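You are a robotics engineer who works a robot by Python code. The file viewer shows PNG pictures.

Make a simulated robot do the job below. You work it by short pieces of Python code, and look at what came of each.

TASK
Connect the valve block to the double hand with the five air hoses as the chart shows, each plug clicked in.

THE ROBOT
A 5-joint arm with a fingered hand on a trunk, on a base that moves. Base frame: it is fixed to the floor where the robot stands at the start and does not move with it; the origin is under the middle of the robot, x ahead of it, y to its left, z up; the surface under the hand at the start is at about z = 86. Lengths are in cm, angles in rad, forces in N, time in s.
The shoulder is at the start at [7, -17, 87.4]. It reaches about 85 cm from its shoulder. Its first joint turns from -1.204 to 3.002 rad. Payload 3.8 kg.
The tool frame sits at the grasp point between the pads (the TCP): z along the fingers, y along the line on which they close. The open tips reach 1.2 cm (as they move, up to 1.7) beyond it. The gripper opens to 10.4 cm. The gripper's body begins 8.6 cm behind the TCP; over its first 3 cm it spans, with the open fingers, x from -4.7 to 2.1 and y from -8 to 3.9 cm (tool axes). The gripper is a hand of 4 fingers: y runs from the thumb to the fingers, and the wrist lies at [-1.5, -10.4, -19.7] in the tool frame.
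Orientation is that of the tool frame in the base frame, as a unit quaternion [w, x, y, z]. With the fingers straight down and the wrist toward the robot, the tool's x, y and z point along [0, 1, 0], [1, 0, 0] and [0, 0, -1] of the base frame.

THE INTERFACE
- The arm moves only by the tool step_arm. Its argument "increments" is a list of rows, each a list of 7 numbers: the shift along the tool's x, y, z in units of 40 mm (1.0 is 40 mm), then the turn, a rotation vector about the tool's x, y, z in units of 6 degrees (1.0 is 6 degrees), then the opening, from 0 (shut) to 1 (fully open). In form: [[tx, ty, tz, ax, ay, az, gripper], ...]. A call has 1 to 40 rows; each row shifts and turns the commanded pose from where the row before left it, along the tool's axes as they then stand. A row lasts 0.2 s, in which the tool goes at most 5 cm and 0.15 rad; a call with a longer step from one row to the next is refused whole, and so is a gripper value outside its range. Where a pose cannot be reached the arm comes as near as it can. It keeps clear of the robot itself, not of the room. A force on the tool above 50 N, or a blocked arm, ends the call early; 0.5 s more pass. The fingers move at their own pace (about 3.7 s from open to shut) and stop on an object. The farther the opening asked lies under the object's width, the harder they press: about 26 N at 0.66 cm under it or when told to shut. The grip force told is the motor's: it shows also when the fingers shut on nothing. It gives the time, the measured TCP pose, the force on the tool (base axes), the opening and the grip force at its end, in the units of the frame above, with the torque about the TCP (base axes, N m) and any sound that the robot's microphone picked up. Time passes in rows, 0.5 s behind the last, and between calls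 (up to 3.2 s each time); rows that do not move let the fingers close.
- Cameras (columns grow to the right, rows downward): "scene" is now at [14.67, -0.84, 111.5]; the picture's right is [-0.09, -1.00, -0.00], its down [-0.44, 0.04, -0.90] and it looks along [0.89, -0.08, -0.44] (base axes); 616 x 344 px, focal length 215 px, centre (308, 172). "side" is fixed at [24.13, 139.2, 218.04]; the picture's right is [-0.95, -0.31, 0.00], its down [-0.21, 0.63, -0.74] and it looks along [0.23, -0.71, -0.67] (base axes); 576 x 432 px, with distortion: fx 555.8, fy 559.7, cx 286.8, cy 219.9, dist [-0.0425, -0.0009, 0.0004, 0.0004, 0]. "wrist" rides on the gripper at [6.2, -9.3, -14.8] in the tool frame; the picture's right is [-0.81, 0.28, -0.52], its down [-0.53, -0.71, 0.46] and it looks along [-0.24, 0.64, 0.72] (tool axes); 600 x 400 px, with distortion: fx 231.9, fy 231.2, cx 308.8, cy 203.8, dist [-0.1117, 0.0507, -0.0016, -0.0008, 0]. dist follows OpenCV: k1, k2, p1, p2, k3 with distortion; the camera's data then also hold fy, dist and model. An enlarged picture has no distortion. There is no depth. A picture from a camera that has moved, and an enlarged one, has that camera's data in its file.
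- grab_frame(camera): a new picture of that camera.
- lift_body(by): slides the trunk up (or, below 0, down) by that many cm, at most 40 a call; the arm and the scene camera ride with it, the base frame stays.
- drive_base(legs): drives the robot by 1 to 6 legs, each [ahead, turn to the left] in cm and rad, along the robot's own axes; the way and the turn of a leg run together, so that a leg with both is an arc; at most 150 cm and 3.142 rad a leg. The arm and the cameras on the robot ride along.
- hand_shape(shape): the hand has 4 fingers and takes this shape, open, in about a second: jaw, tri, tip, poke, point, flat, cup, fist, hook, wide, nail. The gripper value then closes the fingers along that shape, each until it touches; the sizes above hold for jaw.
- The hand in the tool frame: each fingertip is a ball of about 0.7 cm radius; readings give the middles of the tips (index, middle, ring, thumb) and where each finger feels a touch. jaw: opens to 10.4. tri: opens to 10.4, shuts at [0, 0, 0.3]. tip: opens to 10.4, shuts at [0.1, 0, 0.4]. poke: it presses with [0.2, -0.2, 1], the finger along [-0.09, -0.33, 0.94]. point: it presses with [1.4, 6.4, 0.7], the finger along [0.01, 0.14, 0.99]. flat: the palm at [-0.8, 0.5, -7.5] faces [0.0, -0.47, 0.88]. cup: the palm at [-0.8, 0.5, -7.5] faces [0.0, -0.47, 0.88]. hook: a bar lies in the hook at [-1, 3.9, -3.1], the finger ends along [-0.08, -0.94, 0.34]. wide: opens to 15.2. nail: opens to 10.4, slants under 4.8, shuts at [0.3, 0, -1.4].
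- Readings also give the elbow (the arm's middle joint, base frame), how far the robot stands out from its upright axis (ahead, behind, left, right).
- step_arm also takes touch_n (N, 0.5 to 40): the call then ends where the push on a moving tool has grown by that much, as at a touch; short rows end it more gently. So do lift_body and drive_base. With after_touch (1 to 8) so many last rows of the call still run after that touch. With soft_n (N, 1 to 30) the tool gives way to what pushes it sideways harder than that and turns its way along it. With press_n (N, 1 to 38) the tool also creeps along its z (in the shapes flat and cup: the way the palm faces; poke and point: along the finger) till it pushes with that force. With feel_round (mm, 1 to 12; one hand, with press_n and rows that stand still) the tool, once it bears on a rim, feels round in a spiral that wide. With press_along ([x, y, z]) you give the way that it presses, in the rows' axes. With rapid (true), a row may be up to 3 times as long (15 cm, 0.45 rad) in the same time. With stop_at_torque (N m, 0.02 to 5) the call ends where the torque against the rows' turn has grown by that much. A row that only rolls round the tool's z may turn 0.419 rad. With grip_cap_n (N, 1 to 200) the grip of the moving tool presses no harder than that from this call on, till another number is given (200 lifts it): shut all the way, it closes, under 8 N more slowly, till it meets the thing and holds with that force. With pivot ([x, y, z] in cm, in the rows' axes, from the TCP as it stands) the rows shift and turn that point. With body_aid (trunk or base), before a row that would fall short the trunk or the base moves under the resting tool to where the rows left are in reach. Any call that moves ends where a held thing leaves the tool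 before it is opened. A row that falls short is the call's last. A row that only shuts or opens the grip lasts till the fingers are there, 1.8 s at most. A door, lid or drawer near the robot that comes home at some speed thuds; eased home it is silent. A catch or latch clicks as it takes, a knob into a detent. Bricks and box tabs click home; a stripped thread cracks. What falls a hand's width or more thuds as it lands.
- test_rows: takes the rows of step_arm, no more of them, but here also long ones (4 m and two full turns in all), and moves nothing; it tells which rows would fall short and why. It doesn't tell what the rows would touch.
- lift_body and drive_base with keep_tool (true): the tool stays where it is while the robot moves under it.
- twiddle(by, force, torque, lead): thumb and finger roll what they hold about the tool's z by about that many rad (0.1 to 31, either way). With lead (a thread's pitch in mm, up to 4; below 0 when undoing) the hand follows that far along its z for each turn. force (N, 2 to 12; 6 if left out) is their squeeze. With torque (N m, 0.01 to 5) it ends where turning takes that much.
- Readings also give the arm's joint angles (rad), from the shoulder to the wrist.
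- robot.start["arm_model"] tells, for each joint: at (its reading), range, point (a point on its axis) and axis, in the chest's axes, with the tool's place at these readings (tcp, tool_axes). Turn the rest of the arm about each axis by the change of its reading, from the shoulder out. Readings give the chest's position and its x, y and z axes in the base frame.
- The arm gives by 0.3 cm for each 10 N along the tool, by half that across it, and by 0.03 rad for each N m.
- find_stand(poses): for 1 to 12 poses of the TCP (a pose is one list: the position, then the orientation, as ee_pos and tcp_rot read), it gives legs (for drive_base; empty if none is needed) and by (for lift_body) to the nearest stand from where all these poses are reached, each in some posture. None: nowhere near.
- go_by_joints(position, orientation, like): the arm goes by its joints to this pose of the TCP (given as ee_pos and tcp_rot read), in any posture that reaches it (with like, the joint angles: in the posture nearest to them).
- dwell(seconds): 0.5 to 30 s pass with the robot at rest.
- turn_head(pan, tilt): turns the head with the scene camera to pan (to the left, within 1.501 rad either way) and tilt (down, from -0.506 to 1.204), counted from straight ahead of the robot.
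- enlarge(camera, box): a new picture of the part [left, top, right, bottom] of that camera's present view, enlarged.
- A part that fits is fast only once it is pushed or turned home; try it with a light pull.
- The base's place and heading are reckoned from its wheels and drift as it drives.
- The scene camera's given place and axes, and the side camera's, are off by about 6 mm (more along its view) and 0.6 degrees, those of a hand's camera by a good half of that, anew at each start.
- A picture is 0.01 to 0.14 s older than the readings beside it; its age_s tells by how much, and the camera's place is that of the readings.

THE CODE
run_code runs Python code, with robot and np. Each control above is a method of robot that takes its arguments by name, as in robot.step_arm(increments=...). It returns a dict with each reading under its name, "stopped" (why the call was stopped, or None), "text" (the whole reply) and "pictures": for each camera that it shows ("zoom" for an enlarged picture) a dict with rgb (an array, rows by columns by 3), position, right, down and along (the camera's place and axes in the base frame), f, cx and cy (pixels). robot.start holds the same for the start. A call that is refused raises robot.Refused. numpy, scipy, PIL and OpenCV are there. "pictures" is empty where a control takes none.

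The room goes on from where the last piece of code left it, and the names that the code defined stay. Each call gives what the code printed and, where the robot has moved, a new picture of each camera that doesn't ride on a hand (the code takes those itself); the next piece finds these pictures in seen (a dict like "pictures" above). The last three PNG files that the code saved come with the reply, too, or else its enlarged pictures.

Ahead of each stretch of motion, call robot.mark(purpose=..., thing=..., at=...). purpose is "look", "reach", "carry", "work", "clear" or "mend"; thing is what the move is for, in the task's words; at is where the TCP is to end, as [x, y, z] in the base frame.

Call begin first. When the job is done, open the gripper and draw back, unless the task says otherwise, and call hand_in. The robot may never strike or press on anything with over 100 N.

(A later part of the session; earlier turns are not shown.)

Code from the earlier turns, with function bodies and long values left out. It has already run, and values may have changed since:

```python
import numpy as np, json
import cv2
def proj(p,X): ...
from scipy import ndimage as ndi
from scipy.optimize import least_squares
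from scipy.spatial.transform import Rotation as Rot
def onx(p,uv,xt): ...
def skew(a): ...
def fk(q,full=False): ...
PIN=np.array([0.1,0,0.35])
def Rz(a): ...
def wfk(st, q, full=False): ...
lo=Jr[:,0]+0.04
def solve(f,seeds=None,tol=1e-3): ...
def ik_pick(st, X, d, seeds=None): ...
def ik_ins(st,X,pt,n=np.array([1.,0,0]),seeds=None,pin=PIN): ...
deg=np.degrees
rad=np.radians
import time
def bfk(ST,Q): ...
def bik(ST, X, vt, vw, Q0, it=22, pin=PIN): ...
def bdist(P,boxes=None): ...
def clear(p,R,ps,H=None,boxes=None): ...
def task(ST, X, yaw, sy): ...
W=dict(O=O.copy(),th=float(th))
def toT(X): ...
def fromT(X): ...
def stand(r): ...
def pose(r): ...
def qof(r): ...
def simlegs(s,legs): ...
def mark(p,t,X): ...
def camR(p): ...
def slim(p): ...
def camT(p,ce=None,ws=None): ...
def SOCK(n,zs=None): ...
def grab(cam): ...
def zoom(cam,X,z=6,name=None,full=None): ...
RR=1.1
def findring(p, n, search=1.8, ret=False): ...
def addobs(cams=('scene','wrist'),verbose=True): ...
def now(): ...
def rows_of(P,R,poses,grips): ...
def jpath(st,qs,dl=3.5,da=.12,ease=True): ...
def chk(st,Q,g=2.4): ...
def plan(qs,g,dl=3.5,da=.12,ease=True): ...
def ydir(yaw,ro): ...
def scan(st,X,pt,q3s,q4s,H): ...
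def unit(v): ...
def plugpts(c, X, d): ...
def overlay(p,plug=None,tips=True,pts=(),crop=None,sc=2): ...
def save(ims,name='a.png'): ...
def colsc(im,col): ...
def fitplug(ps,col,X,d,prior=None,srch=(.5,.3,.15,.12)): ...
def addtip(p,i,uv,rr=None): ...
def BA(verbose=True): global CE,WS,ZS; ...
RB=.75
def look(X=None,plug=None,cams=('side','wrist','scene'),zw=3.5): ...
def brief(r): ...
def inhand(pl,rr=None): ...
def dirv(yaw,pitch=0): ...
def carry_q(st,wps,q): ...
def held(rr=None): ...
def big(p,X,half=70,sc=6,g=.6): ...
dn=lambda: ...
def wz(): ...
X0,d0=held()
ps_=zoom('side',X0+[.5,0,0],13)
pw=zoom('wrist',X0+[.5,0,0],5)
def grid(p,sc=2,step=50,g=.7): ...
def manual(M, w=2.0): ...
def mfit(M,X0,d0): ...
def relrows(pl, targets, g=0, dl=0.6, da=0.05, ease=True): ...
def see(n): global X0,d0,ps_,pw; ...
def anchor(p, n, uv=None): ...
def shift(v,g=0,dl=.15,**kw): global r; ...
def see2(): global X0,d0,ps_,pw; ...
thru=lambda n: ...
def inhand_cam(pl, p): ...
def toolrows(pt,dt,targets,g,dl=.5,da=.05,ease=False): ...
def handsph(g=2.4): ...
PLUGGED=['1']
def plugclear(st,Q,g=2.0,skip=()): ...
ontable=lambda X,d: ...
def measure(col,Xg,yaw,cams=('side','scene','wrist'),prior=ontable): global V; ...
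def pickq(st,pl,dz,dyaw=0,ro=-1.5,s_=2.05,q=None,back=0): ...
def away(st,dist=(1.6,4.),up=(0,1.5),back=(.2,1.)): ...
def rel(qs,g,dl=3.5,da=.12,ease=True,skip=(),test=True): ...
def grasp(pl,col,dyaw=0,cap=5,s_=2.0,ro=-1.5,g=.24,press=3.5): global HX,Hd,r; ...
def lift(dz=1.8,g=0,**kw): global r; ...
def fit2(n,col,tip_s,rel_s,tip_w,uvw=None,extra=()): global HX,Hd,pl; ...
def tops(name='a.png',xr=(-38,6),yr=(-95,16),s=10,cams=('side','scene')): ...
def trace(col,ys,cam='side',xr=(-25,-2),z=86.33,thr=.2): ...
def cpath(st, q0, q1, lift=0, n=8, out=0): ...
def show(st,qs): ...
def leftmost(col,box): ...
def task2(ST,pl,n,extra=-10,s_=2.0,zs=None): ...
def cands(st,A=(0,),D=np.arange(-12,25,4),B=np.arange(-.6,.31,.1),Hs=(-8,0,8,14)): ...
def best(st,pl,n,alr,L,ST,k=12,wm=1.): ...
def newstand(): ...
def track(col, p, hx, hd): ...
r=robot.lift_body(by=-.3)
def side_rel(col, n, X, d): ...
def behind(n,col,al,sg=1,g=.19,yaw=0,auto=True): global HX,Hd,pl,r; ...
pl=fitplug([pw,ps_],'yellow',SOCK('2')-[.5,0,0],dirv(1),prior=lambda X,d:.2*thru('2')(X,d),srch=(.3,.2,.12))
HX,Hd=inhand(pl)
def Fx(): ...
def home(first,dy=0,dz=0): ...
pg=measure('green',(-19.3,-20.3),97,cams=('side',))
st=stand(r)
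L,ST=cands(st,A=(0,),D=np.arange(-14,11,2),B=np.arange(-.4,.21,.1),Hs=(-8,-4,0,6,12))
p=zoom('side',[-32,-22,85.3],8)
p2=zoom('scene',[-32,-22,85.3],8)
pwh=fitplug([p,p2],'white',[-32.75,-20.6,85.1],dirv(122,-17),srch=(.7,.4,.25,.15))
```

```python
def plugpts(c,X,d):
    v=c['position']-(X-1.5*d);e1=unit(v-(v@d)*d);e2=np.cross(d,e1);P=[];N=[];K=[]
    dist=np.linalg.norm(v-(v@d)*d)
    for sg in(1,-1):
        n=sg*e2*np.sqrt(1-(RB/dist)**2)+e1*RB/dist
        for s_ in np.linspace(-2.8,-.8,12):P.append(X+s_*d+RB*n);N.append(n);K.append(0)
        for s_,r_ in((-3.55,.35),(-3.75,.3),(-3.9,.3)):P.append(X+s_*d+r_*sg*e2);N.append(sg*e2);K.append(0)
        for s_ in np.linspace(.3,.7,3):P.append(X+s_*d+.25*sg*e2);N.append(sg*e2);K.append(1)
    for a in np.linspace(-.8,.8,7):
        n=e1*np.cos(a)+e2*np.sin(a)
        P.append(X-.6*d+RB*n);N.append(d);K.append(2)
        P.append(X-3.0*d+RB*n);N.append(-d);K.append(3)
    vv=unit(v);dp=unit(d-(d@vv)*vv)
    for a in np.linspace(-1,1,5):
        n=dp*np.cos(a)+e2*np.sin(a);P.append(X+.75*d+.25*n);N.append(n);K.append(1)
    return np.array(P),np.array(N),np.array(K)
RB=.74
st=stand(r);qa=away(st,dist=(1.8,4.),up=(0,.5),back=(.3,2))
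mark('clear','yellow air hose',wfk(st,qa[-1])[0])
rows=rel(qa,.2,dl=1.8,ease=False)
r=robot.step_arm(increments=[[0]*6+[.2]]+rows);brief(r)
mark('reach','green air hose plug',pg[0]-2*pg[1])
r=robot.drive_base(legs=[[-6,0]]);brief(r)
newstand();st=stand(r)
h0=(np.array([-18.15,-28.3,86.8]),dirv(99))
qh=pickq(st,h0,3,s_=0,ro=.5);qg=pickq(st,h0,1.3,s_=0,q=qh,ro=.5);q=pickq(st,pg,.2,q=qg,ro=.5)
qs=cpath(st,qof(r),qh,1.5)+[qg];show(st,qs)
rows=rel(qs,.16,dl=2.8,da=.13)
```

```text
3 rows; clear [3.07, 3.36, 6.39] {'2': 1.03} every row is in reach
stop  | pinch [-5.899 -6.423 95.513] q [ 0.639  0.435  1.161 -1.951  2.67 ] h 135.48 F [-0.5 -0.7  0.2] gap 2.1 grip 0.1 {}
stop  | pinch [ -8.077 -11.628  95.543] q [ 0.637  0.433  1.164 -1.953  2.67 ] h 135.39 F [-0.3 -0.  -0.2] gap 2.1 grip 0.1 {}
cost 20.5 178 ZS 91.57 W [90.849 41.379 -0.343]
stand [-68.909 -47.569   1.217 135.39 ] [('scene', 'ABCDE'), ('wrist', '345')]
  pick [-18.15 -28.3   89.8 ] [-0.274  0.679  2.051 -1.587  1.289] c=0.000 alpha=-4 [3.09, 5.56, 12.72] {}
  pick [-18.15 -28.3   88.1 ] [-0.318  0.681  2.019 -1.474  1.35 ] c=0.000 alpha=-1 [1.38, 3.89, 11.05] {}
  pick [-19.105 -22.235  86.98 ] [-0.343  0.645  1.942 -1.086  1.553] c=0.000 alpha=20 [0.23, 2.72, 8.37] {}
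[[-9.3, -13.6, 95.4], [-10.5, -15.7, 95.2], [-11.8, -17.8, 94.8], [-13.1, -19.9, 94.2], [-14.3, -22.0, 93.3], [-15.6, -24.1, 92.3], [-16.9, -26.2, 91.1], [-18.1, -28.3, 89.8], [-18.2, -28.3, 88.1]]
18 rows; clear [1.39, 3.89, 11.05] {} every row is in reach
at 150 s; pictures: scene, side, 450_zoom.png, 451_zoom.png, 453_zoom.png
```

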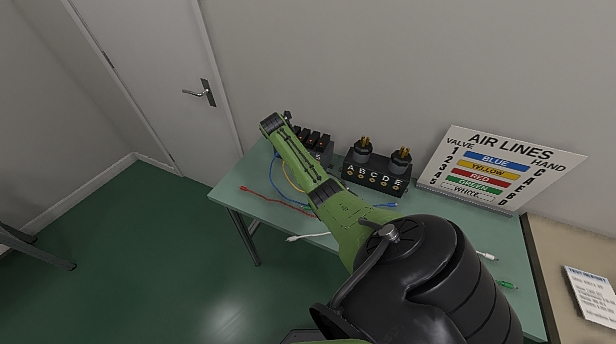

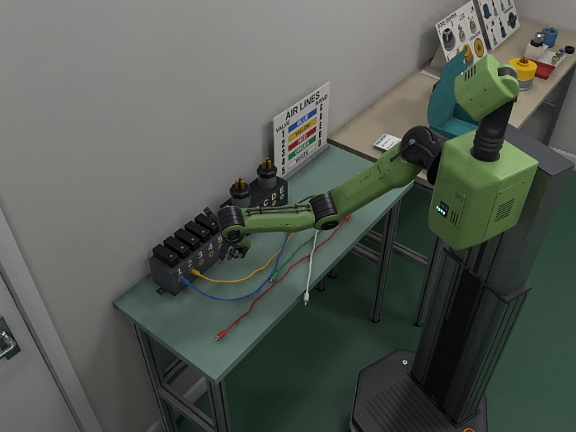

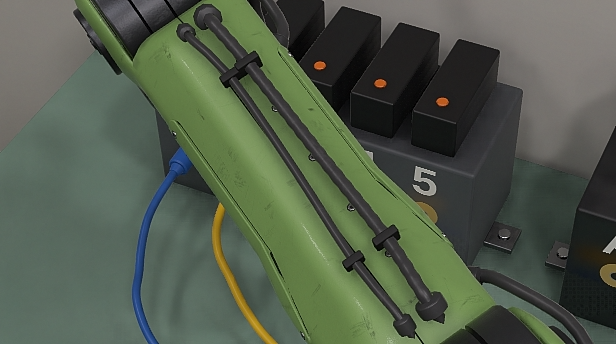

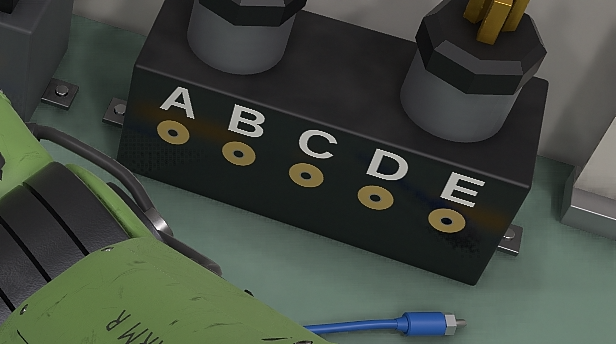

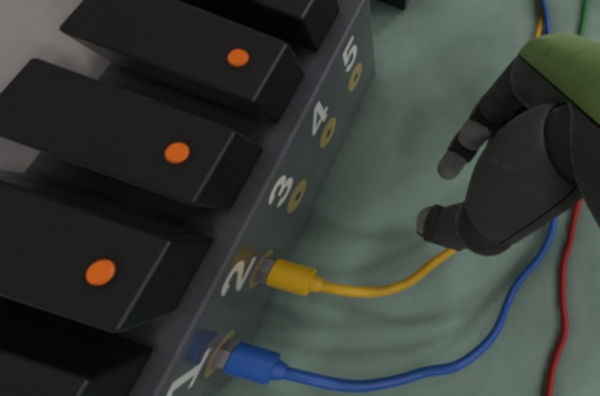

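```python
h0=(np.array([-18.15,-28.3,86.8]),dirv(96))
qh=pickq(st,h0,3,s_=0,ro=.5);qg=pickq(st,h0,1.3,s_=0,q=qh,ro=.5);q=pickq(st,pg,.2,1.5,q=qg,ro=.5)
qs=cpath(st,qof(r),qh,1.5)+[qg]
rows=rel(qs,.155,dl=2.8,da=.13)
mark('reach','green air hose plug',wfk(st,q)[0])
r=robot.step_arm(increments=rows);brief(r)
addobs();BA(False);brief(r)
pg=measure('green',pg[0],99,cams=('side','wrist'));inhand(pg)
P,R=pose(r);T_=[np.r_[(P+R@np.array(r['fingertips'][i]))[:2],86.3] for i in(0,3)]
save([overlay(zoom(c_,P+[0,2,-2],z_),pts=T_) for c_,z_ in(('side',8),)],'b.png');save([overlay(zoom('wrist',P+[0,2,-2],2.5),pts=T_)],'c.png')
```

```text
pick [-18.15 -28.3   89.8 ] [-0.274  0.678  2.051 -1.598  1.346] c=0.000 alpha=-3 [3.09, 5.58, 12.74] {}
  pick [-18.15 -28.3   88.1 ] [-0.326  0.684  2.021 -1.473  1.42 ] c=0.000 alpha=1 [1.38, 3.91, 11.0] {}
  pick [-19.105 -22.235  86.98 ] [-0.284  0.609  1.941 -1.205  1.417] c=0.000 alpha=13 [0.24, 2.8, 8.99] {}
17 rows; clear [1.39, 3.91, 11.0] {} every row is in reach
stop  | pinch [-18.229 -28.928  88.031] q [-0.325  0.684  2.021 -1.477  1.417] h 135.28 F [-0.7 -0.8  0.2] gap 1.6 grip 0.1 {}
scene {'1': ([0.01, -0.14], 1.12, 42), '2': ([-0.01, -0.14], 1.12, 43), '3': ([-0.04, -0.11], 1.11, 63), '4': ([-0.06, -0.1], 1.11, 63), '5': ([-0.08, -0.08], 1.11, 63)}
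scene {'A': ([-0.13, -0.05], 1.1, 63), 'B': ([-0.15, -0.03], 1.11, 63), 'C': ([-0.15, -0.01], 1.11, 63), 'D': ([-0.16, -0.0], 1.11, 63), 'E': ([-0.15, 0.0], 1.1, 63)}
wrist {'3': ([-0.22, -0.15], 1.12, 51), '4': ([-0.25, -0.17], 1.12, 63), '5': ([-0.27, -0.18], 1.12, 63)}
wrist {}
cost 43.5 204 ZS 91.6 W [90.811 41.299 -0.34 ]
stop  | pinch [-18.293 -28.793  88.031] q [-0.325  0.684  2.021 -1.477  1.417] h 135.28 F [-0.7 -0.8  0.2] gap 1.6 grip 0.1 {}
plug [-19.685 -20.335  86.7  ] yaw 99.3 pitch -0.0 n [3, 36] med 0.18 [ 0.    -0.839]
in hand: hex front [ 8.638 -0.521  1.796] dir [ 0.998 -0.058  0.014] alpha 0.8 beta -3.3 ahead of pinch 8.57 axis off [-0.02  -0.024  1.324]
at 154 s; pictures: scene, side, a.png, b.png, c.png
```

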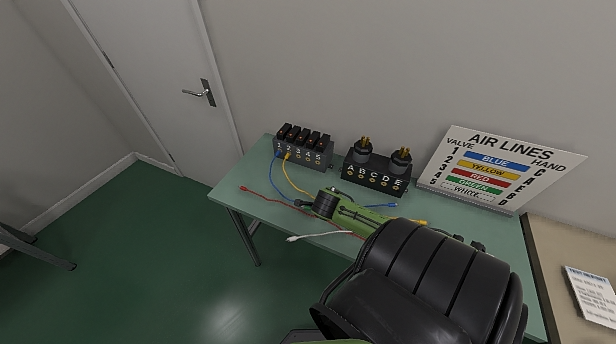

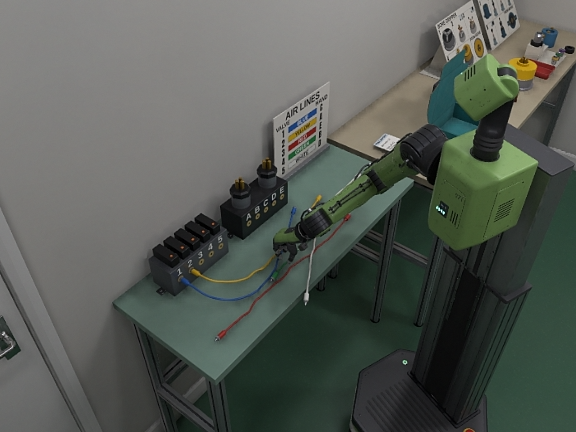

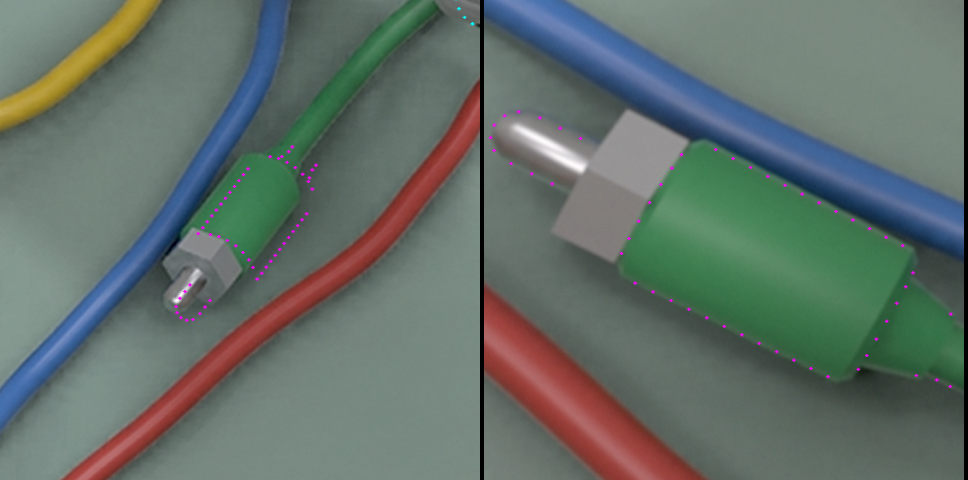

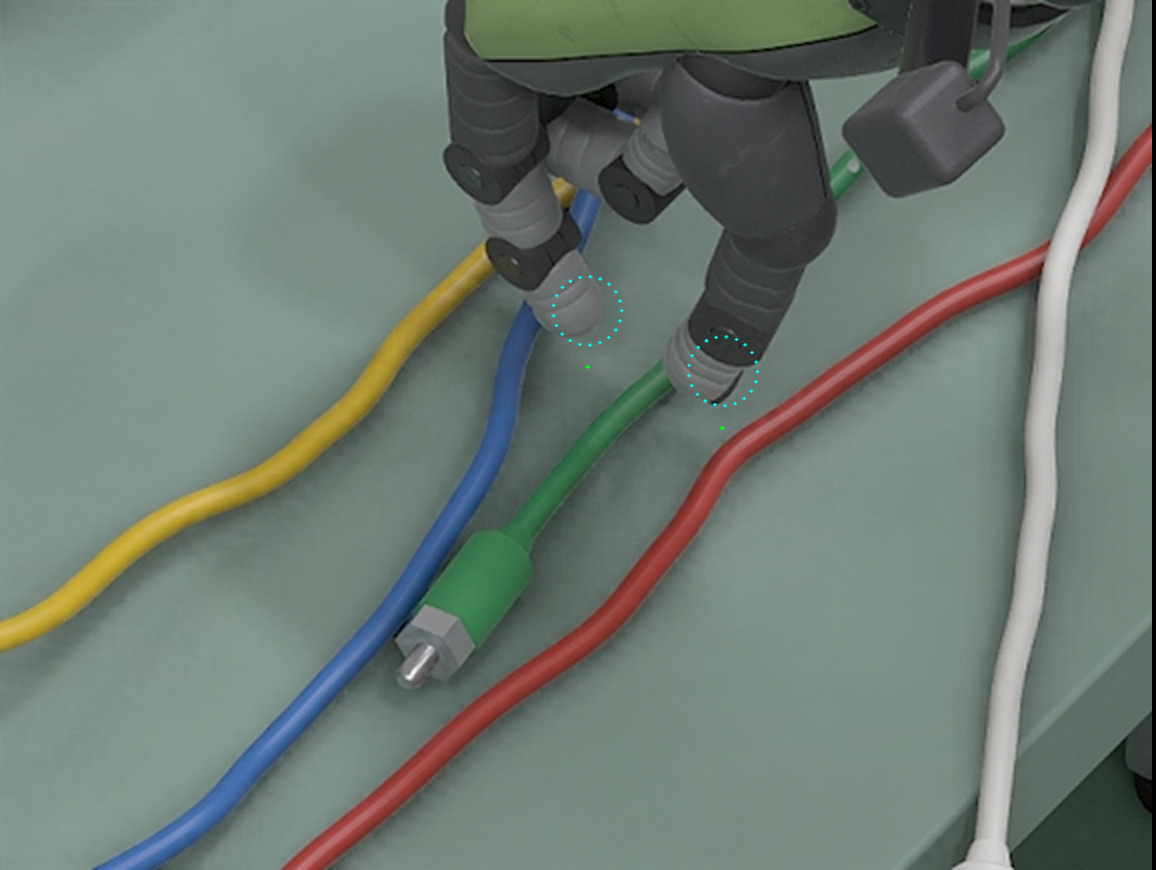

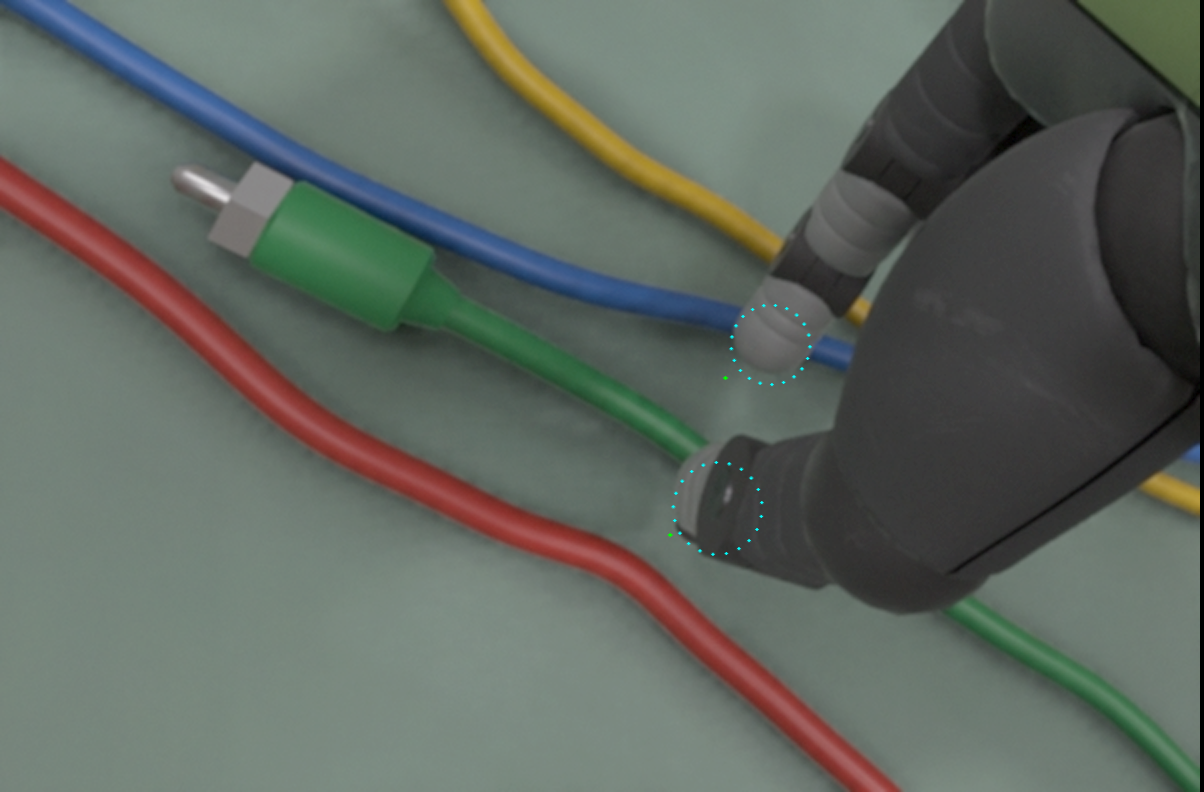

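```python
def off():
    (P,R),(Pf,Rf)=pose(r),wfk(stand(r),qof(r));return Pf-P
st=stand(r);o_=off();print(o_)
P,R=pose(r);Xs=P+R@PIN
q1=pickq(st,(np.r_[Xs[:2]+[.05,.4],86.8]+o_,dirv(96)),.15,s_=0,ro=.3,q=qof(r))
r=robot.step_arm(increments=rel([q1],.155,dl=.4,ease=False,test=False),touch_n=3);brief(r)
r=robot.step_arm(increments=[[0]*6+[.155]]*2,press_n=2,press_along=dn());brief(r)
st=stand(r);o_=off();P,R=pose(r);Xs=P+R@PIN;Xe=pg[0]-1.9*pg[1]+[.05,0,0];Xe[2]=Xs[2]+.1;qs=[];q=qof(r)
for t in(.25,.5,.75,1):
    q=pickq(st,(Xs+(Xe-Xs)*t+o_,dirv(96+4.8*t)),0,s_=0,ro=.3,q=q);qs.append(q)
rows=rel(qs,.23,dl=.7,ease=False,test=False)
for k in range(2):rows[k][6]=.155
r=robot.step_arm(increments=rows,press_n=2,press_along=dn());brief(r)
pg=measure('green',pg[0],99,cams=('wrist',));inhand(pg);V=look()
```

```text
[ 0.051  0.081 -0.046]
  pick [-18.192 -28.312  86.904] [-0.347  0.682  1.992 -1.386  1.459] c=0.000 alpha=4 [0.19, 2.72, 9.64] {}
3 rows; clear [0.19, 2.72, 9.64] {} 
stop  | pinch [-18.226 -28.282  86.958] q [-0.346  0.682  1.988 -1.381  1.463] h 135.29 F [ 0.5 -0.7 -0.1] gap 1.6 grip 0.1 {}
stop  | pinch [-18.207 -28.274  86.908] q [-0.346  0.681  1.986 -1.377  1.463] h 135.29 F [-0.1 -1.2  2.8] gap 1.6 grip 0.0 {'mean force': [-0.19, 0.41, 0.27], 'touch': [[0.35, 1.67, 1.31], None, None, None]}
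  pick [-18.413 -26.66   86.837] [-0.334  0.666  1.978 -1.325  1.46 ] c=0.000 alpha=7 [0.11, 2.66, 9.36] {}
  pick [-18.693 -25.144  86.862] [-0.317  0.647  1.966 -1.28   1.45 ] c=0.000 alpha=10 [0.13, 2.69, 9.2] {}
  pick [-18.974 -23.628  86.887] [-0.293  0.623  1.951 -1.245  1.428] c=0.000 alpha=12 [0.15, 2.71, 9.06] {}
  pick [-19.255 -22.111  86.912] [-0.264  0.596  1.934 -1.219  1.397] c=0.000 alpha=13 [0.18, 2.73, 8.95] {}
9 rows; clear [0.1, 2.64, 8.95] {} 
stop  | pinch [-19.395 -22.083  86.942] q [-0.262  0.595  1.932 -1.22   1.393] h 135.28 F [ 0.3 -0.9  1.8] gap 2.31 grip 0.0 {'touch': [None, None, None, [-0.53, -2.19, 1.26]]}
plug [-19.563 -20.136  86.78 ] yaw 98.7 pitch -0.0 n [29] med 0.13 [-0.488]
in hand: hex front [1.957 0.202 0.948] dir [0.973 0.039 0.226] alpha 13.1 beta 2.2 ahead of pinch 1.95 axis off [-0.041  0.126  0.157]
at 159 s; pictures: scene, side, a.png
```

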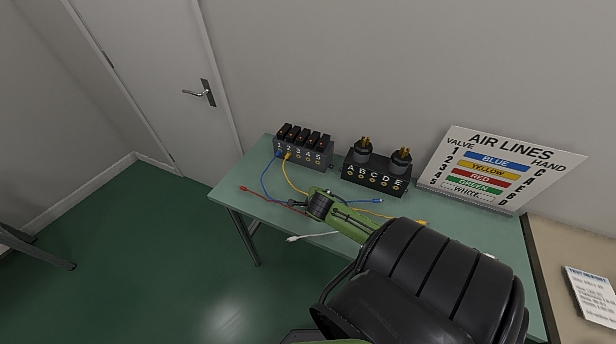

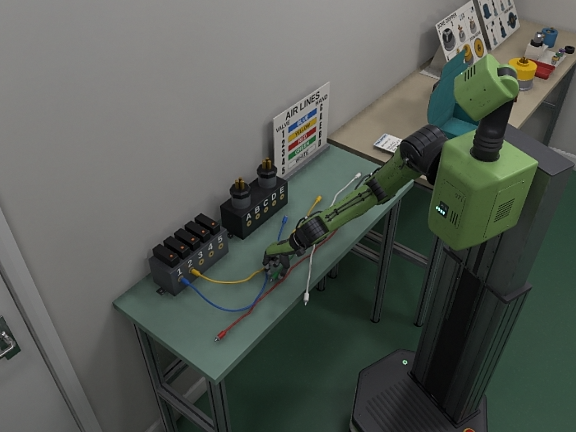

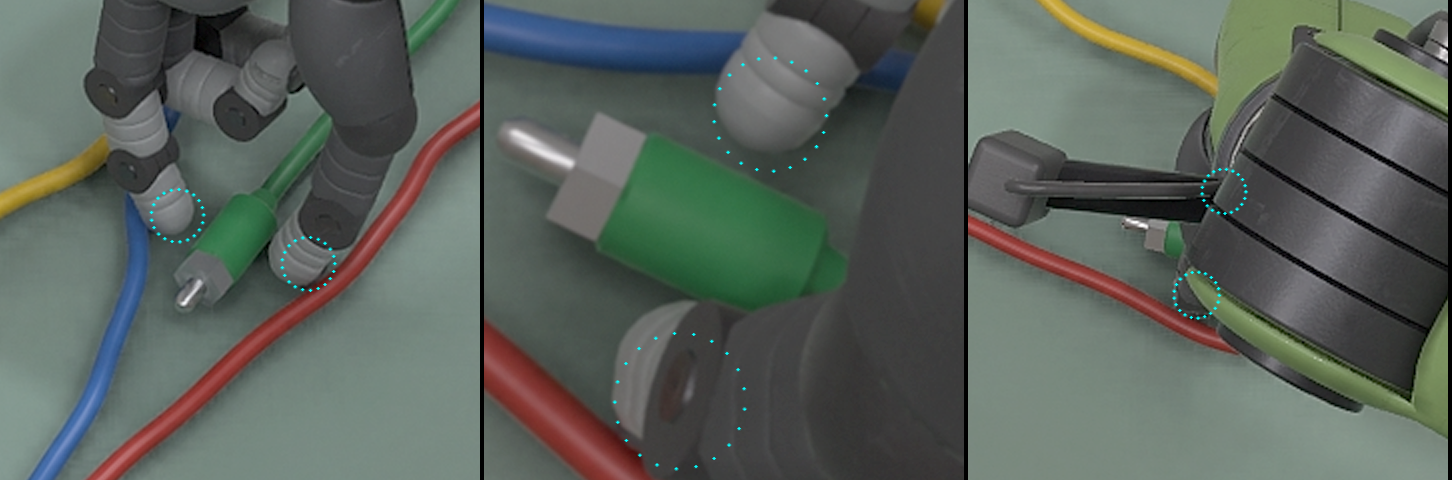

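```python
def colsc(im,col):
    R_,G_,B_=im.astype(np.float32).transpose(2,0,1)+1;S=R_+G_+B_+25
    if col=='white':return np.clip(R_-5*np.maximum(B_-R_+1,0)-3*np.maximum(G_-R_,0),0,None)/420
    return {'blue':(B_-(R_+G_)/2)/S,'yellow':(R_-B_)/S,'red':(R_-(G_+B_)/2)/S-np.maximum(G_-B_,0)/S,'green':(G_-R_)/S-np.maximum(B_-G_,0)/S}[col]
def ring_anchor(p,n,sr=.5):
    c=camT(p);S=SOCK(n);v=unit(S-c['position'])
    if v[0]<.05:print('ring not in view',p['cam']);return None
    a=np.linspace(0,6.283,60);im=p['rgb'].astype(np.float32);ch=np.clip((im[...,0]-im[...,2])/(im.sum(2)+25),-.03,.16);px=c['f']/((S-c['position'])@c['along']);pad=int(2.2*px)
    ch=np.pad(ch,pad,mode='edge');m=np.zeros(ch.shape,np.uint8)
    for rr,val in((RR,255),(.36,0)):
        cv2.fillPoly(m,[np.round((proj(c,S+np.c_[0*a,rr*np.cos(a),rr*np.sin(a)])-.5+pad)*16).astype(np.int32)],val,cv2.LINE_AA,4)
    if not m.any():return None
    k=int(.18*px);w=ndi.binary_dilation(m>0,iterations=k);yy,xx=np.nonzero(w);y0,y1,x0,x1=yy.min(),yy.max()+1,xx.min(),xx.max()+1;s=int(sr*px)
    if min(y0,x0)<s or y1+s>ch.shape[0] or x1+s>ch.shape[1]:return None
    t=m[y0:y1,x0:x1]/255.;w=w[y0:y1,x0:x1];t=((t-t[w].mean())*w).astype(np.float32)
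    sc=cv2.matchTemplate(ch[y0-s:y1+s,x0-s:x1+s],t,cv2.TM_CCORR)/(t*t).sum();j,i=np.unravel_index(sc.argmax(),sc.shape)
    if sc.max()<.025 or not(0<j<2*s and 0<i<2*s):print('weak ring',p['cam'],sc.max());return None
    sub=lambda a,b_,c_:.5*(a-c_)/(a-2*b_+c_)
    uv=proj(c,S)[0]+[i-s+sub(*sc[j,i-1:i+2]),j-s+sub(*sc[j-1:j+2,i])];p0=c['position'];anchor(p,n,uv);return camT(p)['position']-p0
FIT={}
def fitplug(ps,col,X,d,prior=None,srch=(.5,.3,.15,.12)):
    X=np.array(X,float);d=unit(d);CS=[ndi.gaussian_filter(colsc(p['rgb'],col),.8) for p in ps];C=[camT(p) for p in ps]
    for sr in srch:
        E=[]
        for c,cs in zip(C,CS):
            P,N,K=plugpts(c,X,d);uv=proj(c,P);n=proj(c,P+.01*N)-uv;ax=unit(proj(c,X)[0]-proj(c,X-d)[0]);pe=np.array([-ax[1],ax[0]])
            n[K==0]=np.sign(n[K==0]@pe)[:,None]*pe;n/=np.linalg.norm(n,axis=1)[:,None]
            px=c['f']/((X-c['position'])@c['along']);idx=[];tg=[];w=max(2.,.08*px)
            for j in np.nonzero((K==0)|(K==2))[0]:
                s2=min(sr,.3) if (K[j]==2 and col=='white') else sr;ts=np.arange(-s2*px,s2*px,.25)
                sm=lambda t:ndi.map_coordinates(cs,[uv[j,1]-.5+t*n[j,1],uv[j,0]-.5+t*n[j,0]],order=1,mode='nearest')
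                g=sm(ts-w/2)-sm(ts+w/2)+.5*(sm(ts-w)-sm(ts+w));k=g.argmax()
                if g[k]>.09 and 0<k<len(ts)-1 and sm(ts[k:k+1]-w)[0]>(.15 if col!='white' else .22):idx.append(j);tg.append(uv[j]+ts[k]*n[j])
            E.append((np.array(idx,int),np.array(tg).reshape(-1,2),n[idx],px))
        a=unit(np.cross(d,[0,0,1.]));b_=np.cross(d,a)
        def parts(x):
            X2=X+x[:3];d2=unit(d+x[3]*a+x[4]*b_);o=[]
            for j,(c,(idx,tg,n,px)) in enumerate(zip(C,E)):
                if len(idx):
                    P,N,K=plugpts(c,X2,d2);o.append((((proj(c,P[idx])-tg)*n).sum(1)*50/px+x[5+j]*(K[idx]==0))*(1 if c['cam']=='wrist' else np.where(K[idx]==2,.4,1)))
                else:o.append(np.zeros(0))
            o+=[x[:3]/3,x[3:5]/1,x[5:]/.5]
            if prior:o.append(np.atleast_1d(prior(X2,d2)))
            return o
        so=least_squares(lambda x:np.concatenate(parts(x)),np.zeros(5+len(C)),loss='soft_l1' if sr>.2 else 'cauchy',f_scale=.8);x=so.x
        FIT['n']=[int((np.abs(o)<1.2).sum()) for o in parts(x)[:len(C)]];X=X+x[:3];d=unit(d+x[3]*a+x[4]*b_)
    print('plug',X,'yaw %.1f pitch %.1f'%(deg(np.arctan2(d[1],d[0])),deg(np.arcsin(d[2]))),'inliers',FIT['n'],'of',[len(e[0]) for e in E])
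    return X,d
def edgescore(c,cs,X,d):
    P,N,K=plugpts(c,X,d);m=(K==0)|(K==2);f=lambda Q:(lambda uv:ndi.map_coordinates(cs,[uv[:,1]-.5,uv[:,0]-.5],order=1,mode='nearest'))(proj(c,Q))
    return float(np.clip(f(P[m]-.1*N[m])-f(P[m]+.1*N[m]),-.3,.3).sum())
def auto(n,col,sg=1,cams=('wrist','side'),wide=True):
    global ps_,pw,X0,d0,pl,HX,Hd,VV
    X0,d0=held();VV={c:zoom(c,X0-[.5,0,0],{'side':16,'wrist':5,'scene':12}[c]) for c in cams};VV={c:p for c,p in VV.items() if p};pw=VV['wrist'];ps_=VV.get('side')
    e=ring_anchor(pw,n);e=np.zeros(3) if e is None else e
    if 'scene' in VV:ring_anchor(VV['scene'],n)
    P,R=pose(r);P=P+e;s=(HX-PIN)@Hd;w=R[:,2]-(R[:,2]@d0)*d0;w=unit(w);cs={c:ndi.gaussian_filter(colsc(p['rgb'],col),1.5) for c,p in VV.items()};C={c:camT(p) for c,p in VV.items()};cand=[]
    Xp=P+R@(PIN+[0,-.05,0]);ray_=unit(Xp-C['wrist']['position'])
    for ps in (np.arange(-6,25,2.) if wide else np.arange(-4,7,2.)):
        for de in(-.2,0,.2,.4):
            d=Rz(rad(ps*sg))@d0;X=Xp+de*w+(s-.1)*d;cand.append((edgescore(C['wrist'],cs['wrist'],X,d),X,d))
    _,X,d=max(cand,key=lambda t:t[0])
    def pr(X,d):
        x=R.T@(X-P);e_=R.T@d;t=(x-PIN)@e_;return [((x-t*e_)[1]+.05)/.15,(d[2]-d0[2]-.02*wide)/.06,(t-s+.1*wide)/.4]
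    X,d=fitplug([pw],col,X,d,prior=lambda X,d:np.array(pr(X,d))*[6,6,1],srch=(.25,.15))
    if len(VV)>1:
        cand=[];rp=unit(ray_-(ray_@d)*d)
        for t in np.arange(-.5,.51,.1):
            for u in np.arange(-.1,.11,.05):
                d2=unit(d+u*rp);X2=X-s*d+t*ray_+s*d2;cand.append((sum(edgescore(C[c],cs[c],X2,d2) for c in VV if c!='wrist')-2*t*t-30*u*u,X2,d2))
        _,X,d=max(cand,key=lambda t:t[0])
    pl=fitplug(list(VV.values()),col,X,d,prior=pr,srch=(.2,.14,.12));inhand((pl[0]-e,pl[1]));HX,Hd=R.T@(pl[0]-P+e),R.T@pl[1]
    print('tip',pl[0]+pl[1]-SOCK(n))
    return FIT['n'][0]>=12 and sum(FIT['n'][1:])>=8
def ovl(name='a.png'):save([overlay(p,pl,crop=pl[0]-pl[1]*.9,tips=False) for p in VV.values()],name)
def enter(n,col,sg=1,bias=(0,0,0)):
    global r
    dd=dirv(1.5*sg,.5);S=SOCK(n)+np.array(bias)+[0,-.04*sg,.03]
    rows,end=relrows(pl,[(S+[-.35,0,0]-dd,dd)],dl=.45,da=.045,ease=False)
    Rr=Rot.from_matrix(pose(r)[1])
    for w in rows:Rr=Rr*Rot.from_rotvec(np.array(w[3:6])*rad(6))
    st=stand(r);q=qof(r);P,R=wfk(st,q);hx=R.T@(pl[0]-P);hd=R.T@pl[1];Q=[]
    for x_ in(-.35,-.2,.05,.3,.55,.8):
        q,c=ik_ins(st,S+[x_,0,0]-dd,hd,dd,[q],pin=hx);Q.append(q)
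    rows+=rows_of(*wfk(st,Q[0]),[wfk(st,q) for q in Q[1:]],[0]*5)
    mark('work',col+' air hose plug into '+('valve ' if n in '12345' else 'hand socket ')+n,wfk(st,Q[-1])[0])
    r=robot.step_arm(increments=rows,touch_n=5,grip_cap_n=12);brief(r)
def shut(pl,cap=8,press=4):
    global r,HX,Hd
    r=robot.step_arm(increments=[[0]*6+[0]]*3,press_n=press,press_along=dn(),grip_cap_n=cap);brief(r)
    P,R=pose(r);Hd=R.T@pl[1];s=(R.T@(pl[0]-P)-PIN)@Hd;HX=np.array([.08,-.03,.4])+s*Hd
lo[2]=.3
P,R=pose(r);Hd=R.T@pg[1];HX=np.array([.08,-.03,.4])+1.95*Hd;st=stand(r)
wps=[((-19.3,-20,89),97),((-16,-17,93.3),62),((-8.5,-14.5,92.8),12),(SOCK('4')+[-2.3,-.3,.15],-8)]
qs=carry_q(st,wps,qof(r));rows=rel(qs,0,dl=2.2,da=.12);carry_q(st,[(SOCK('4')+[0,0,0],-13)],qs[-1]);
tops()
```

```text
((-19.3, -20, 89), 97) [-0.251  0.619  1.992 -1.301  1.423] c=0.000 roll -1 [2.3, 4.85, 11.11]
   ((-16, -17, 93.3), 62) [ 0.091  0.517  1.885 -1.824  1.75 ] c=0.000 roll 9 [6.43, 8.72, 14.41]
   ((-8.5, -14.5, 92.8), 12) [ 0.471  0.451  1.342 -1.958  2.41 ] c=0.000 roll 17 [5.72, 7.75, 11.46]
   (array([ -2.3  , -13.8  ,  91.747]), -8) [ 0.737  0.466  0.824 -1.769  2.649] c=0.000 roll 20 [3.45, 3.62, 6.37]
20 rows; clear [0.86, 3.42, 6.37] {} every row is in reach
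   (array([  0.   , -13.5  ,  91.597]), -13) [ 0.849  0.48   0.605 -1.641  2.7  ] c=0.000 roll 22 [1.01, 1.17, 4.4]
at 159 s; pictures: scene, side, a.png
```

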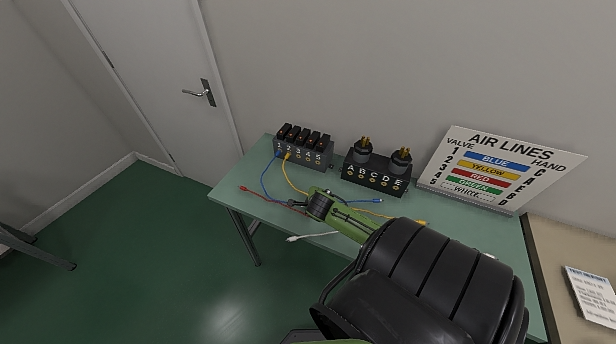

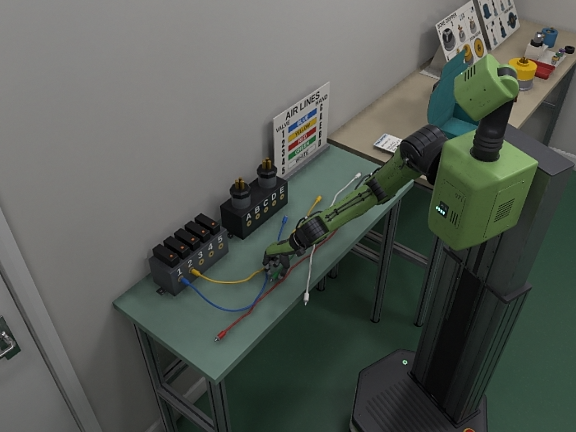

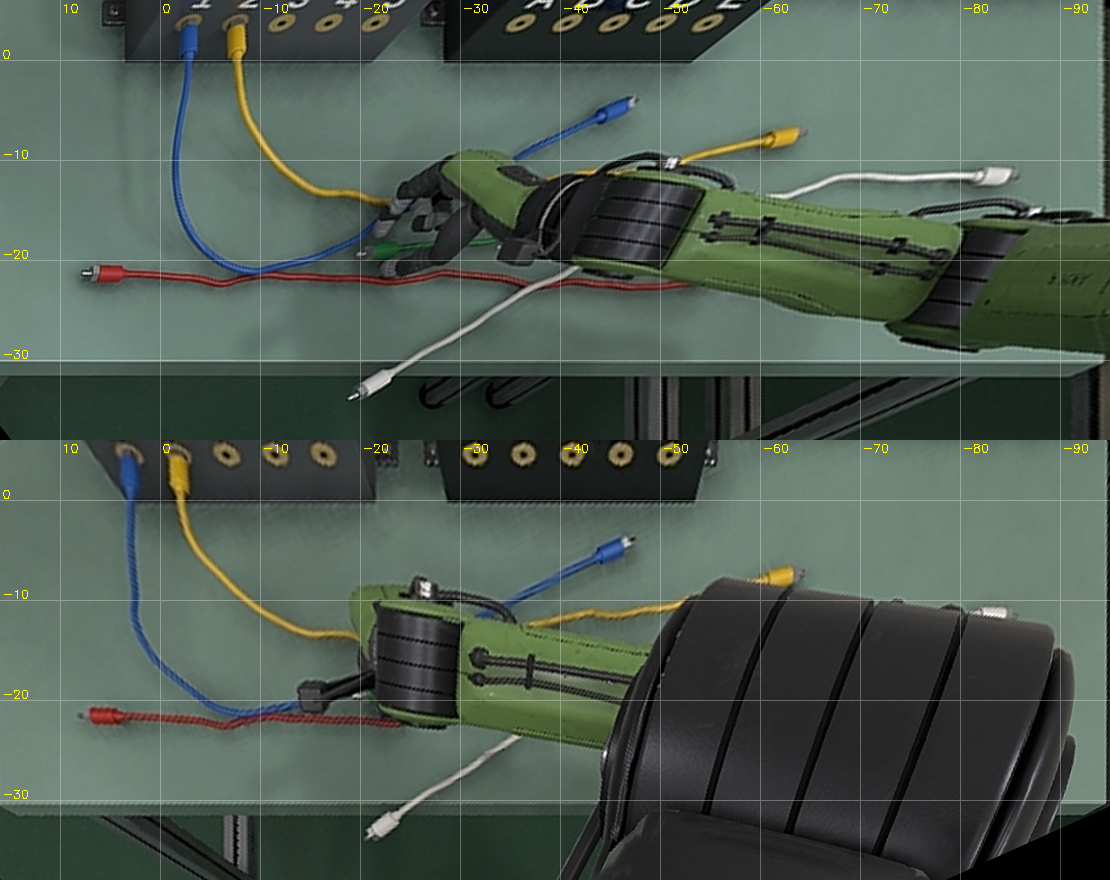

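```python
t0=time.time();print(auto('4','green'),time.time()-t0);ovl()
p=zoom('wrist',SOCK('4'),5);print(findring(p,'4'));ring_anchor(p,'4');print(findring(p,'4'))
p=zoom('side',SOCK('4'),16);print(findring(p,'4'))
```

```text
plug [-19.768 -20.144  87.124] yaw 99.5 pitch 1.1 inliers [26] of [30]
plug [-19.052 -20.111  85.927] yaw 99.1 pitch 0.4 inliers [28, 15] of [31, 17]
in hand: hex front [1.694 0.704 1.765] dir [0.975 0.032 0.219] alpha 12.7 beta 1.8 ahead of pinch 1.89 axis off [-0.246  0.644  1.001]
tip [-19.209  -5.623  -5.663]
True 2.8430862426757812
(array([292.999, 202.296]), array([ 0.123, -0.001]), np.float64(1.115677277821409), 63)
anchor wrist [ 0.031 -0.121 -0.006]
(array([292.994, 202.284]), array([-0.005,  0.006]), np.float64(1.114388506081499), 63)
(array([291.92 , 222.348]), array([-0.001, -0.01 ]), np.float64(1.1066982699024592), 63)
at 159 s; pictures: a.png
```

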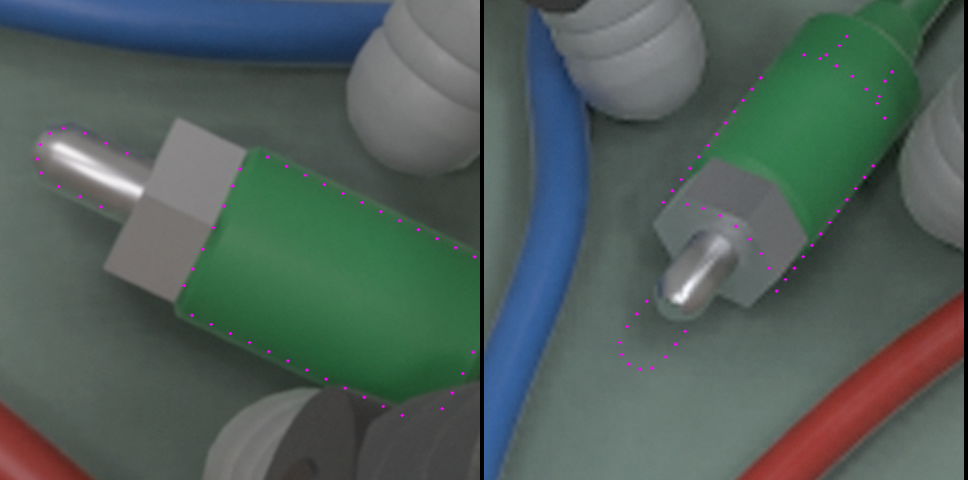

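```python
def sane(n):
    s=(HX-PIN)@Hd;o=HX-s*Hd-PIN;t=pl[0]+pl[1]-SOCK(n)
    return np.linalg.norm(o)<.7 and abs(t[1])<1.3 and abs(t[2])<.9 and -2.2<t[0]<-.5
def holding(): return not r['stopped'] and r.get('touch') and r['touch'][0] and r['touch'][3]
shut(pg);i1=wz()
mark('carry','green air hose plug to valve 4',SOCK('4')+[-4.2,0,0])
lift(1.5);i2=wz()
if holding():
    st=stand(r);qs=carry_q(st,[((-16,-17,93.0),62),((-7.8,-14.4,92.3),10),(SOCK('4')+[-2.2,-.3,.15],-8)],qof(r))
    r=robot.step_arm(increments=rel(qs,0,dl=2.2,da=.12,test=False));brief(r);i3=wz()
    if holding():
        ok=auto('4','green');ovl('c.png')
        if ok and sane('4'):enter('4','green')
        see2();save([i1['rgb'],i2['rgb'],i3['rgb']],'b.png')
```

```text
stop  | pinch [-19.372 -22.117  86.892] q [-0.262  0.595  1.93  -1.216  1.393] h 135.29 F [ 1.4 -0.   4.9] gap 0.83 grip 7.8 {'mean force': [0.87, -1.12, 4.45], 'touch': [[0.01, 0.55, 0.57], None, None, [-0.12, -0.98, 0.38]]}
stop  | pinch [-19.327 -22.111  88.292] q [-0.267  0.614  1.972 -1.25   1.407] h 135.28 F [ 0.1 -0.1 -0.2] gap 0.8 grip 7.6 {'touch': [[0.12, 0.57, 0.44], None, None, [-0.03, -0.88, 0.38]]}
[[0.2, 1.03, 0.41], [-0.79, -0.24, -5.99], [-2.53, -0.42, -6.5], [0.09, -1.5, 0.26]]
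   ((-16, -17, 93.0), 62) [ 0.085  0.516  1.881 -1.814  1.755] c=0.000 roll 9 [6.13, 8.41, 14.37]
   ((-7.8, -14.4, 92.3), 10) [ 0.49   0.451  1.291 -1.934  2.437] c=0.000 roll 17 [5.22, 7.24, 10.84]
   (array([ -2.2  , -13.8  ,  91.747]), -8) [ 0.737  0.467  0.824 -1.768  2.649] c=0.000 roll 20 [3.39, 3.56, 6.32]
19 rows; clear [1.7, 3.56, 6.32] {} 
stop  | pinch [ -4.345 -13.684  91.622] q [ 0.73   0.466  0.833 -1.77   2.651] h 135.28 F [-0.1  0.2 -0.6] gap 0.84 grip 8.1 {'touch': [[0.13, 0.56, 0.46], None, None, [-0.02, -0.9, 0.33]]}
anchor wrist [0.261 0.126 0.003]
plug [ -2.328 -13.587  91.495] yaw -4.5 pitch 1.0 inliers [22] of [22]
plug [ -2.343 -13.576  91.538] yaw -4.6 pitch -0.6 inliers [22, 15] of [22, 17]
in hand: hex front [ 1.753 -0.109  0.892] dir [ 0.968 -0.01   0.253] alpha 14.6 beta -0.5 ahead of pinch 1.74 axis off [-0.028 -0.093  0.103]
tip [-1.346 -0.157 -0.069]
to [ 0.697  0.485  0.877 -1.733  2.552] 3 rows [2.52, 2.61, 5.23]
stop stopped in row 8: the force on the tool changed by as much as was asked; the commanded pose now lies on the row's line, as far along as the tool got | pinch [ -2.876 -13.777  91.907] q [ 0.714  0.49   0.845 -1.714  2.543] h 135.28 F [-1.6  0.6 -0.1] gap 0.92 grip 11.9 {'touch': [[0.11, 0.57, 0.51], None, None, [-0.09, -0.86, 0.31]]}
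[ -0.895 -13.458  91.866] [1.    0.025 0.01 ]
at 169 s; pictures: scene, side, c.png, a.png, b.png
```

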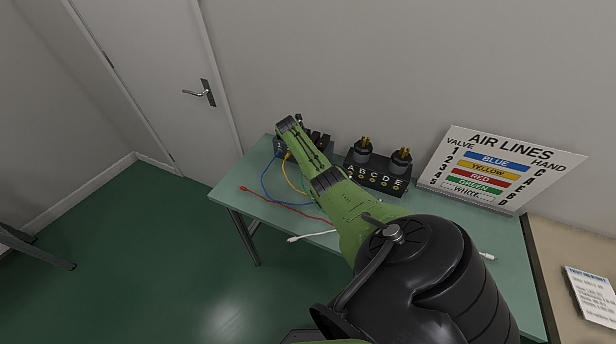

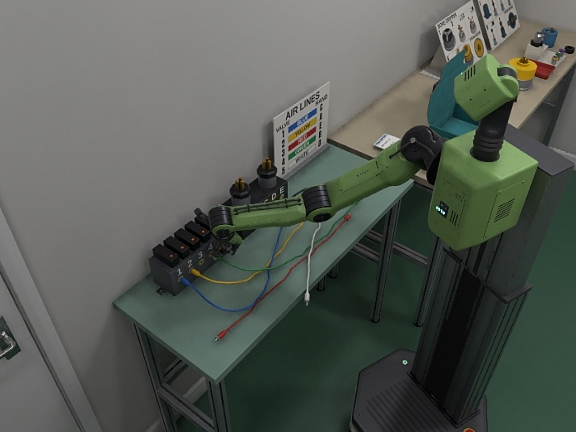

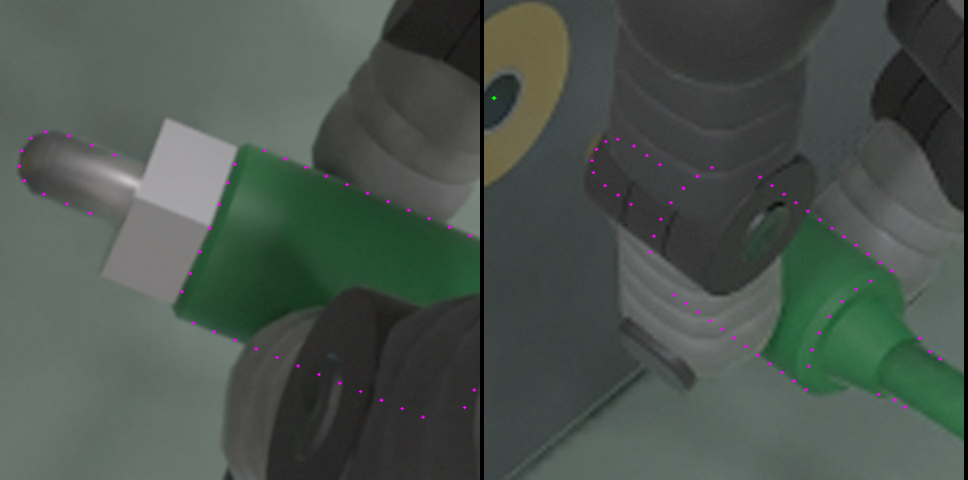

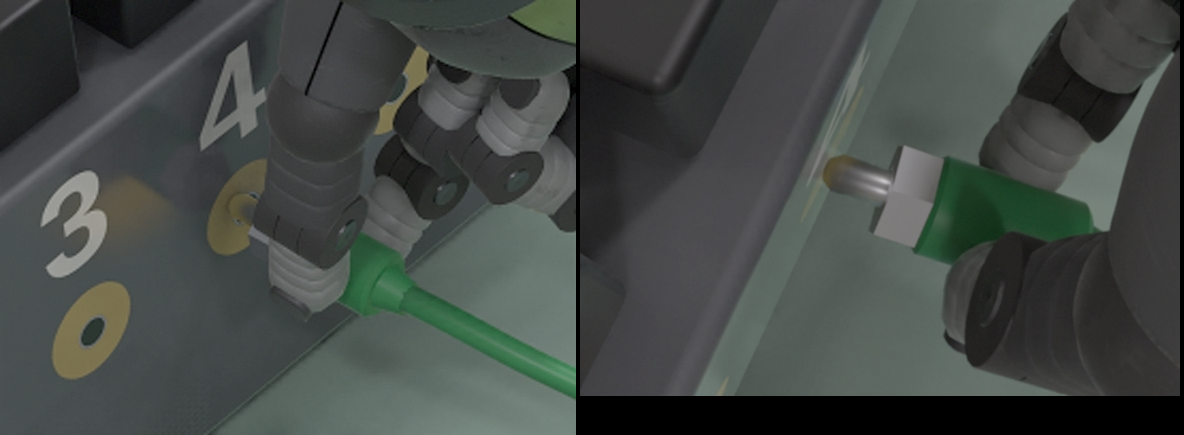

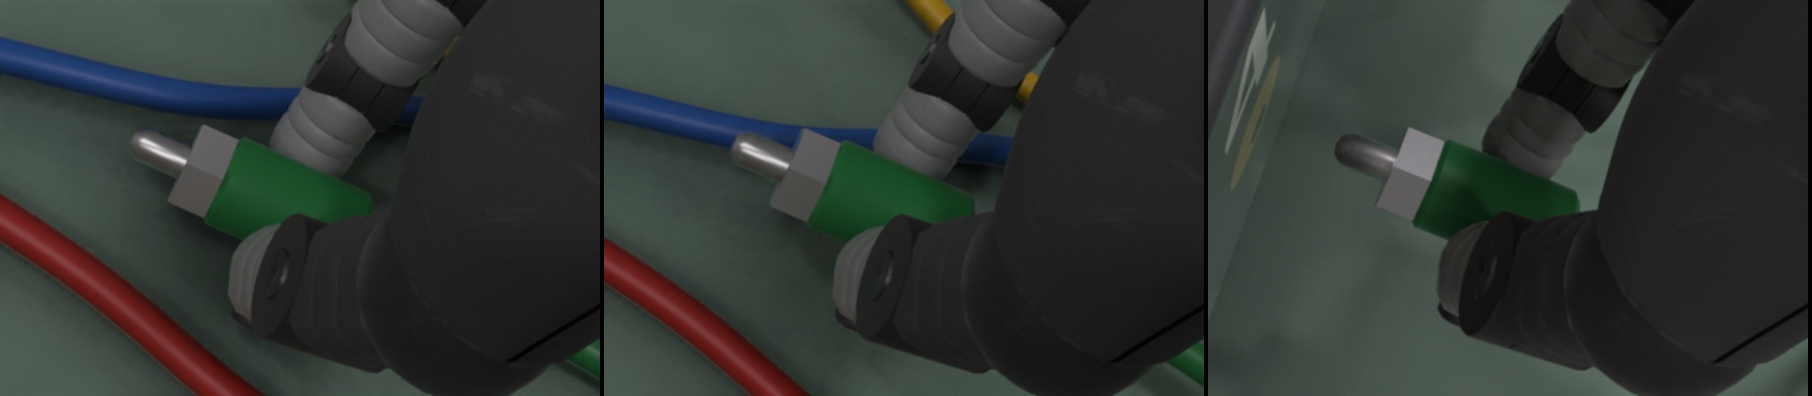

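```python
ok=auto('4','green',wide=False);ovl('c.png');t=pl[0]+pl[1]-SOCK('4')
save([overlay(ps_,pl,tips=False)],'b.png')
if ok and abs(t[1])<.4 and abs(t[2])<.5:
    shift([-.08,-t[1],-t[2]],dl=.12)
    ok=auto('4','green',wide=False);ovl('c.png');see2()
```

```text
anchor wrist [ 0.224  0.509 -0.088]
plug [ -0.967 -13.036  91.735] yaw 4.8 pitch 0.6 inliers [22] of [22]
plug [ -0.951 -12.966  92.119] yaw 5.0 pitch 0.4 inliers [21, 8] of [22, 12]
in hand: hex front [ 1.798 -0.357  0.611] dir [ 0.959 -0.068  0.275] alpha 16.0 beta -3.9 ahead of pinch 1.72 axis off [ 0.044 -0.24  -0.214]
tip [0.046 0.622 0.529]
at 169 s; pictures: c.png, b.png
```

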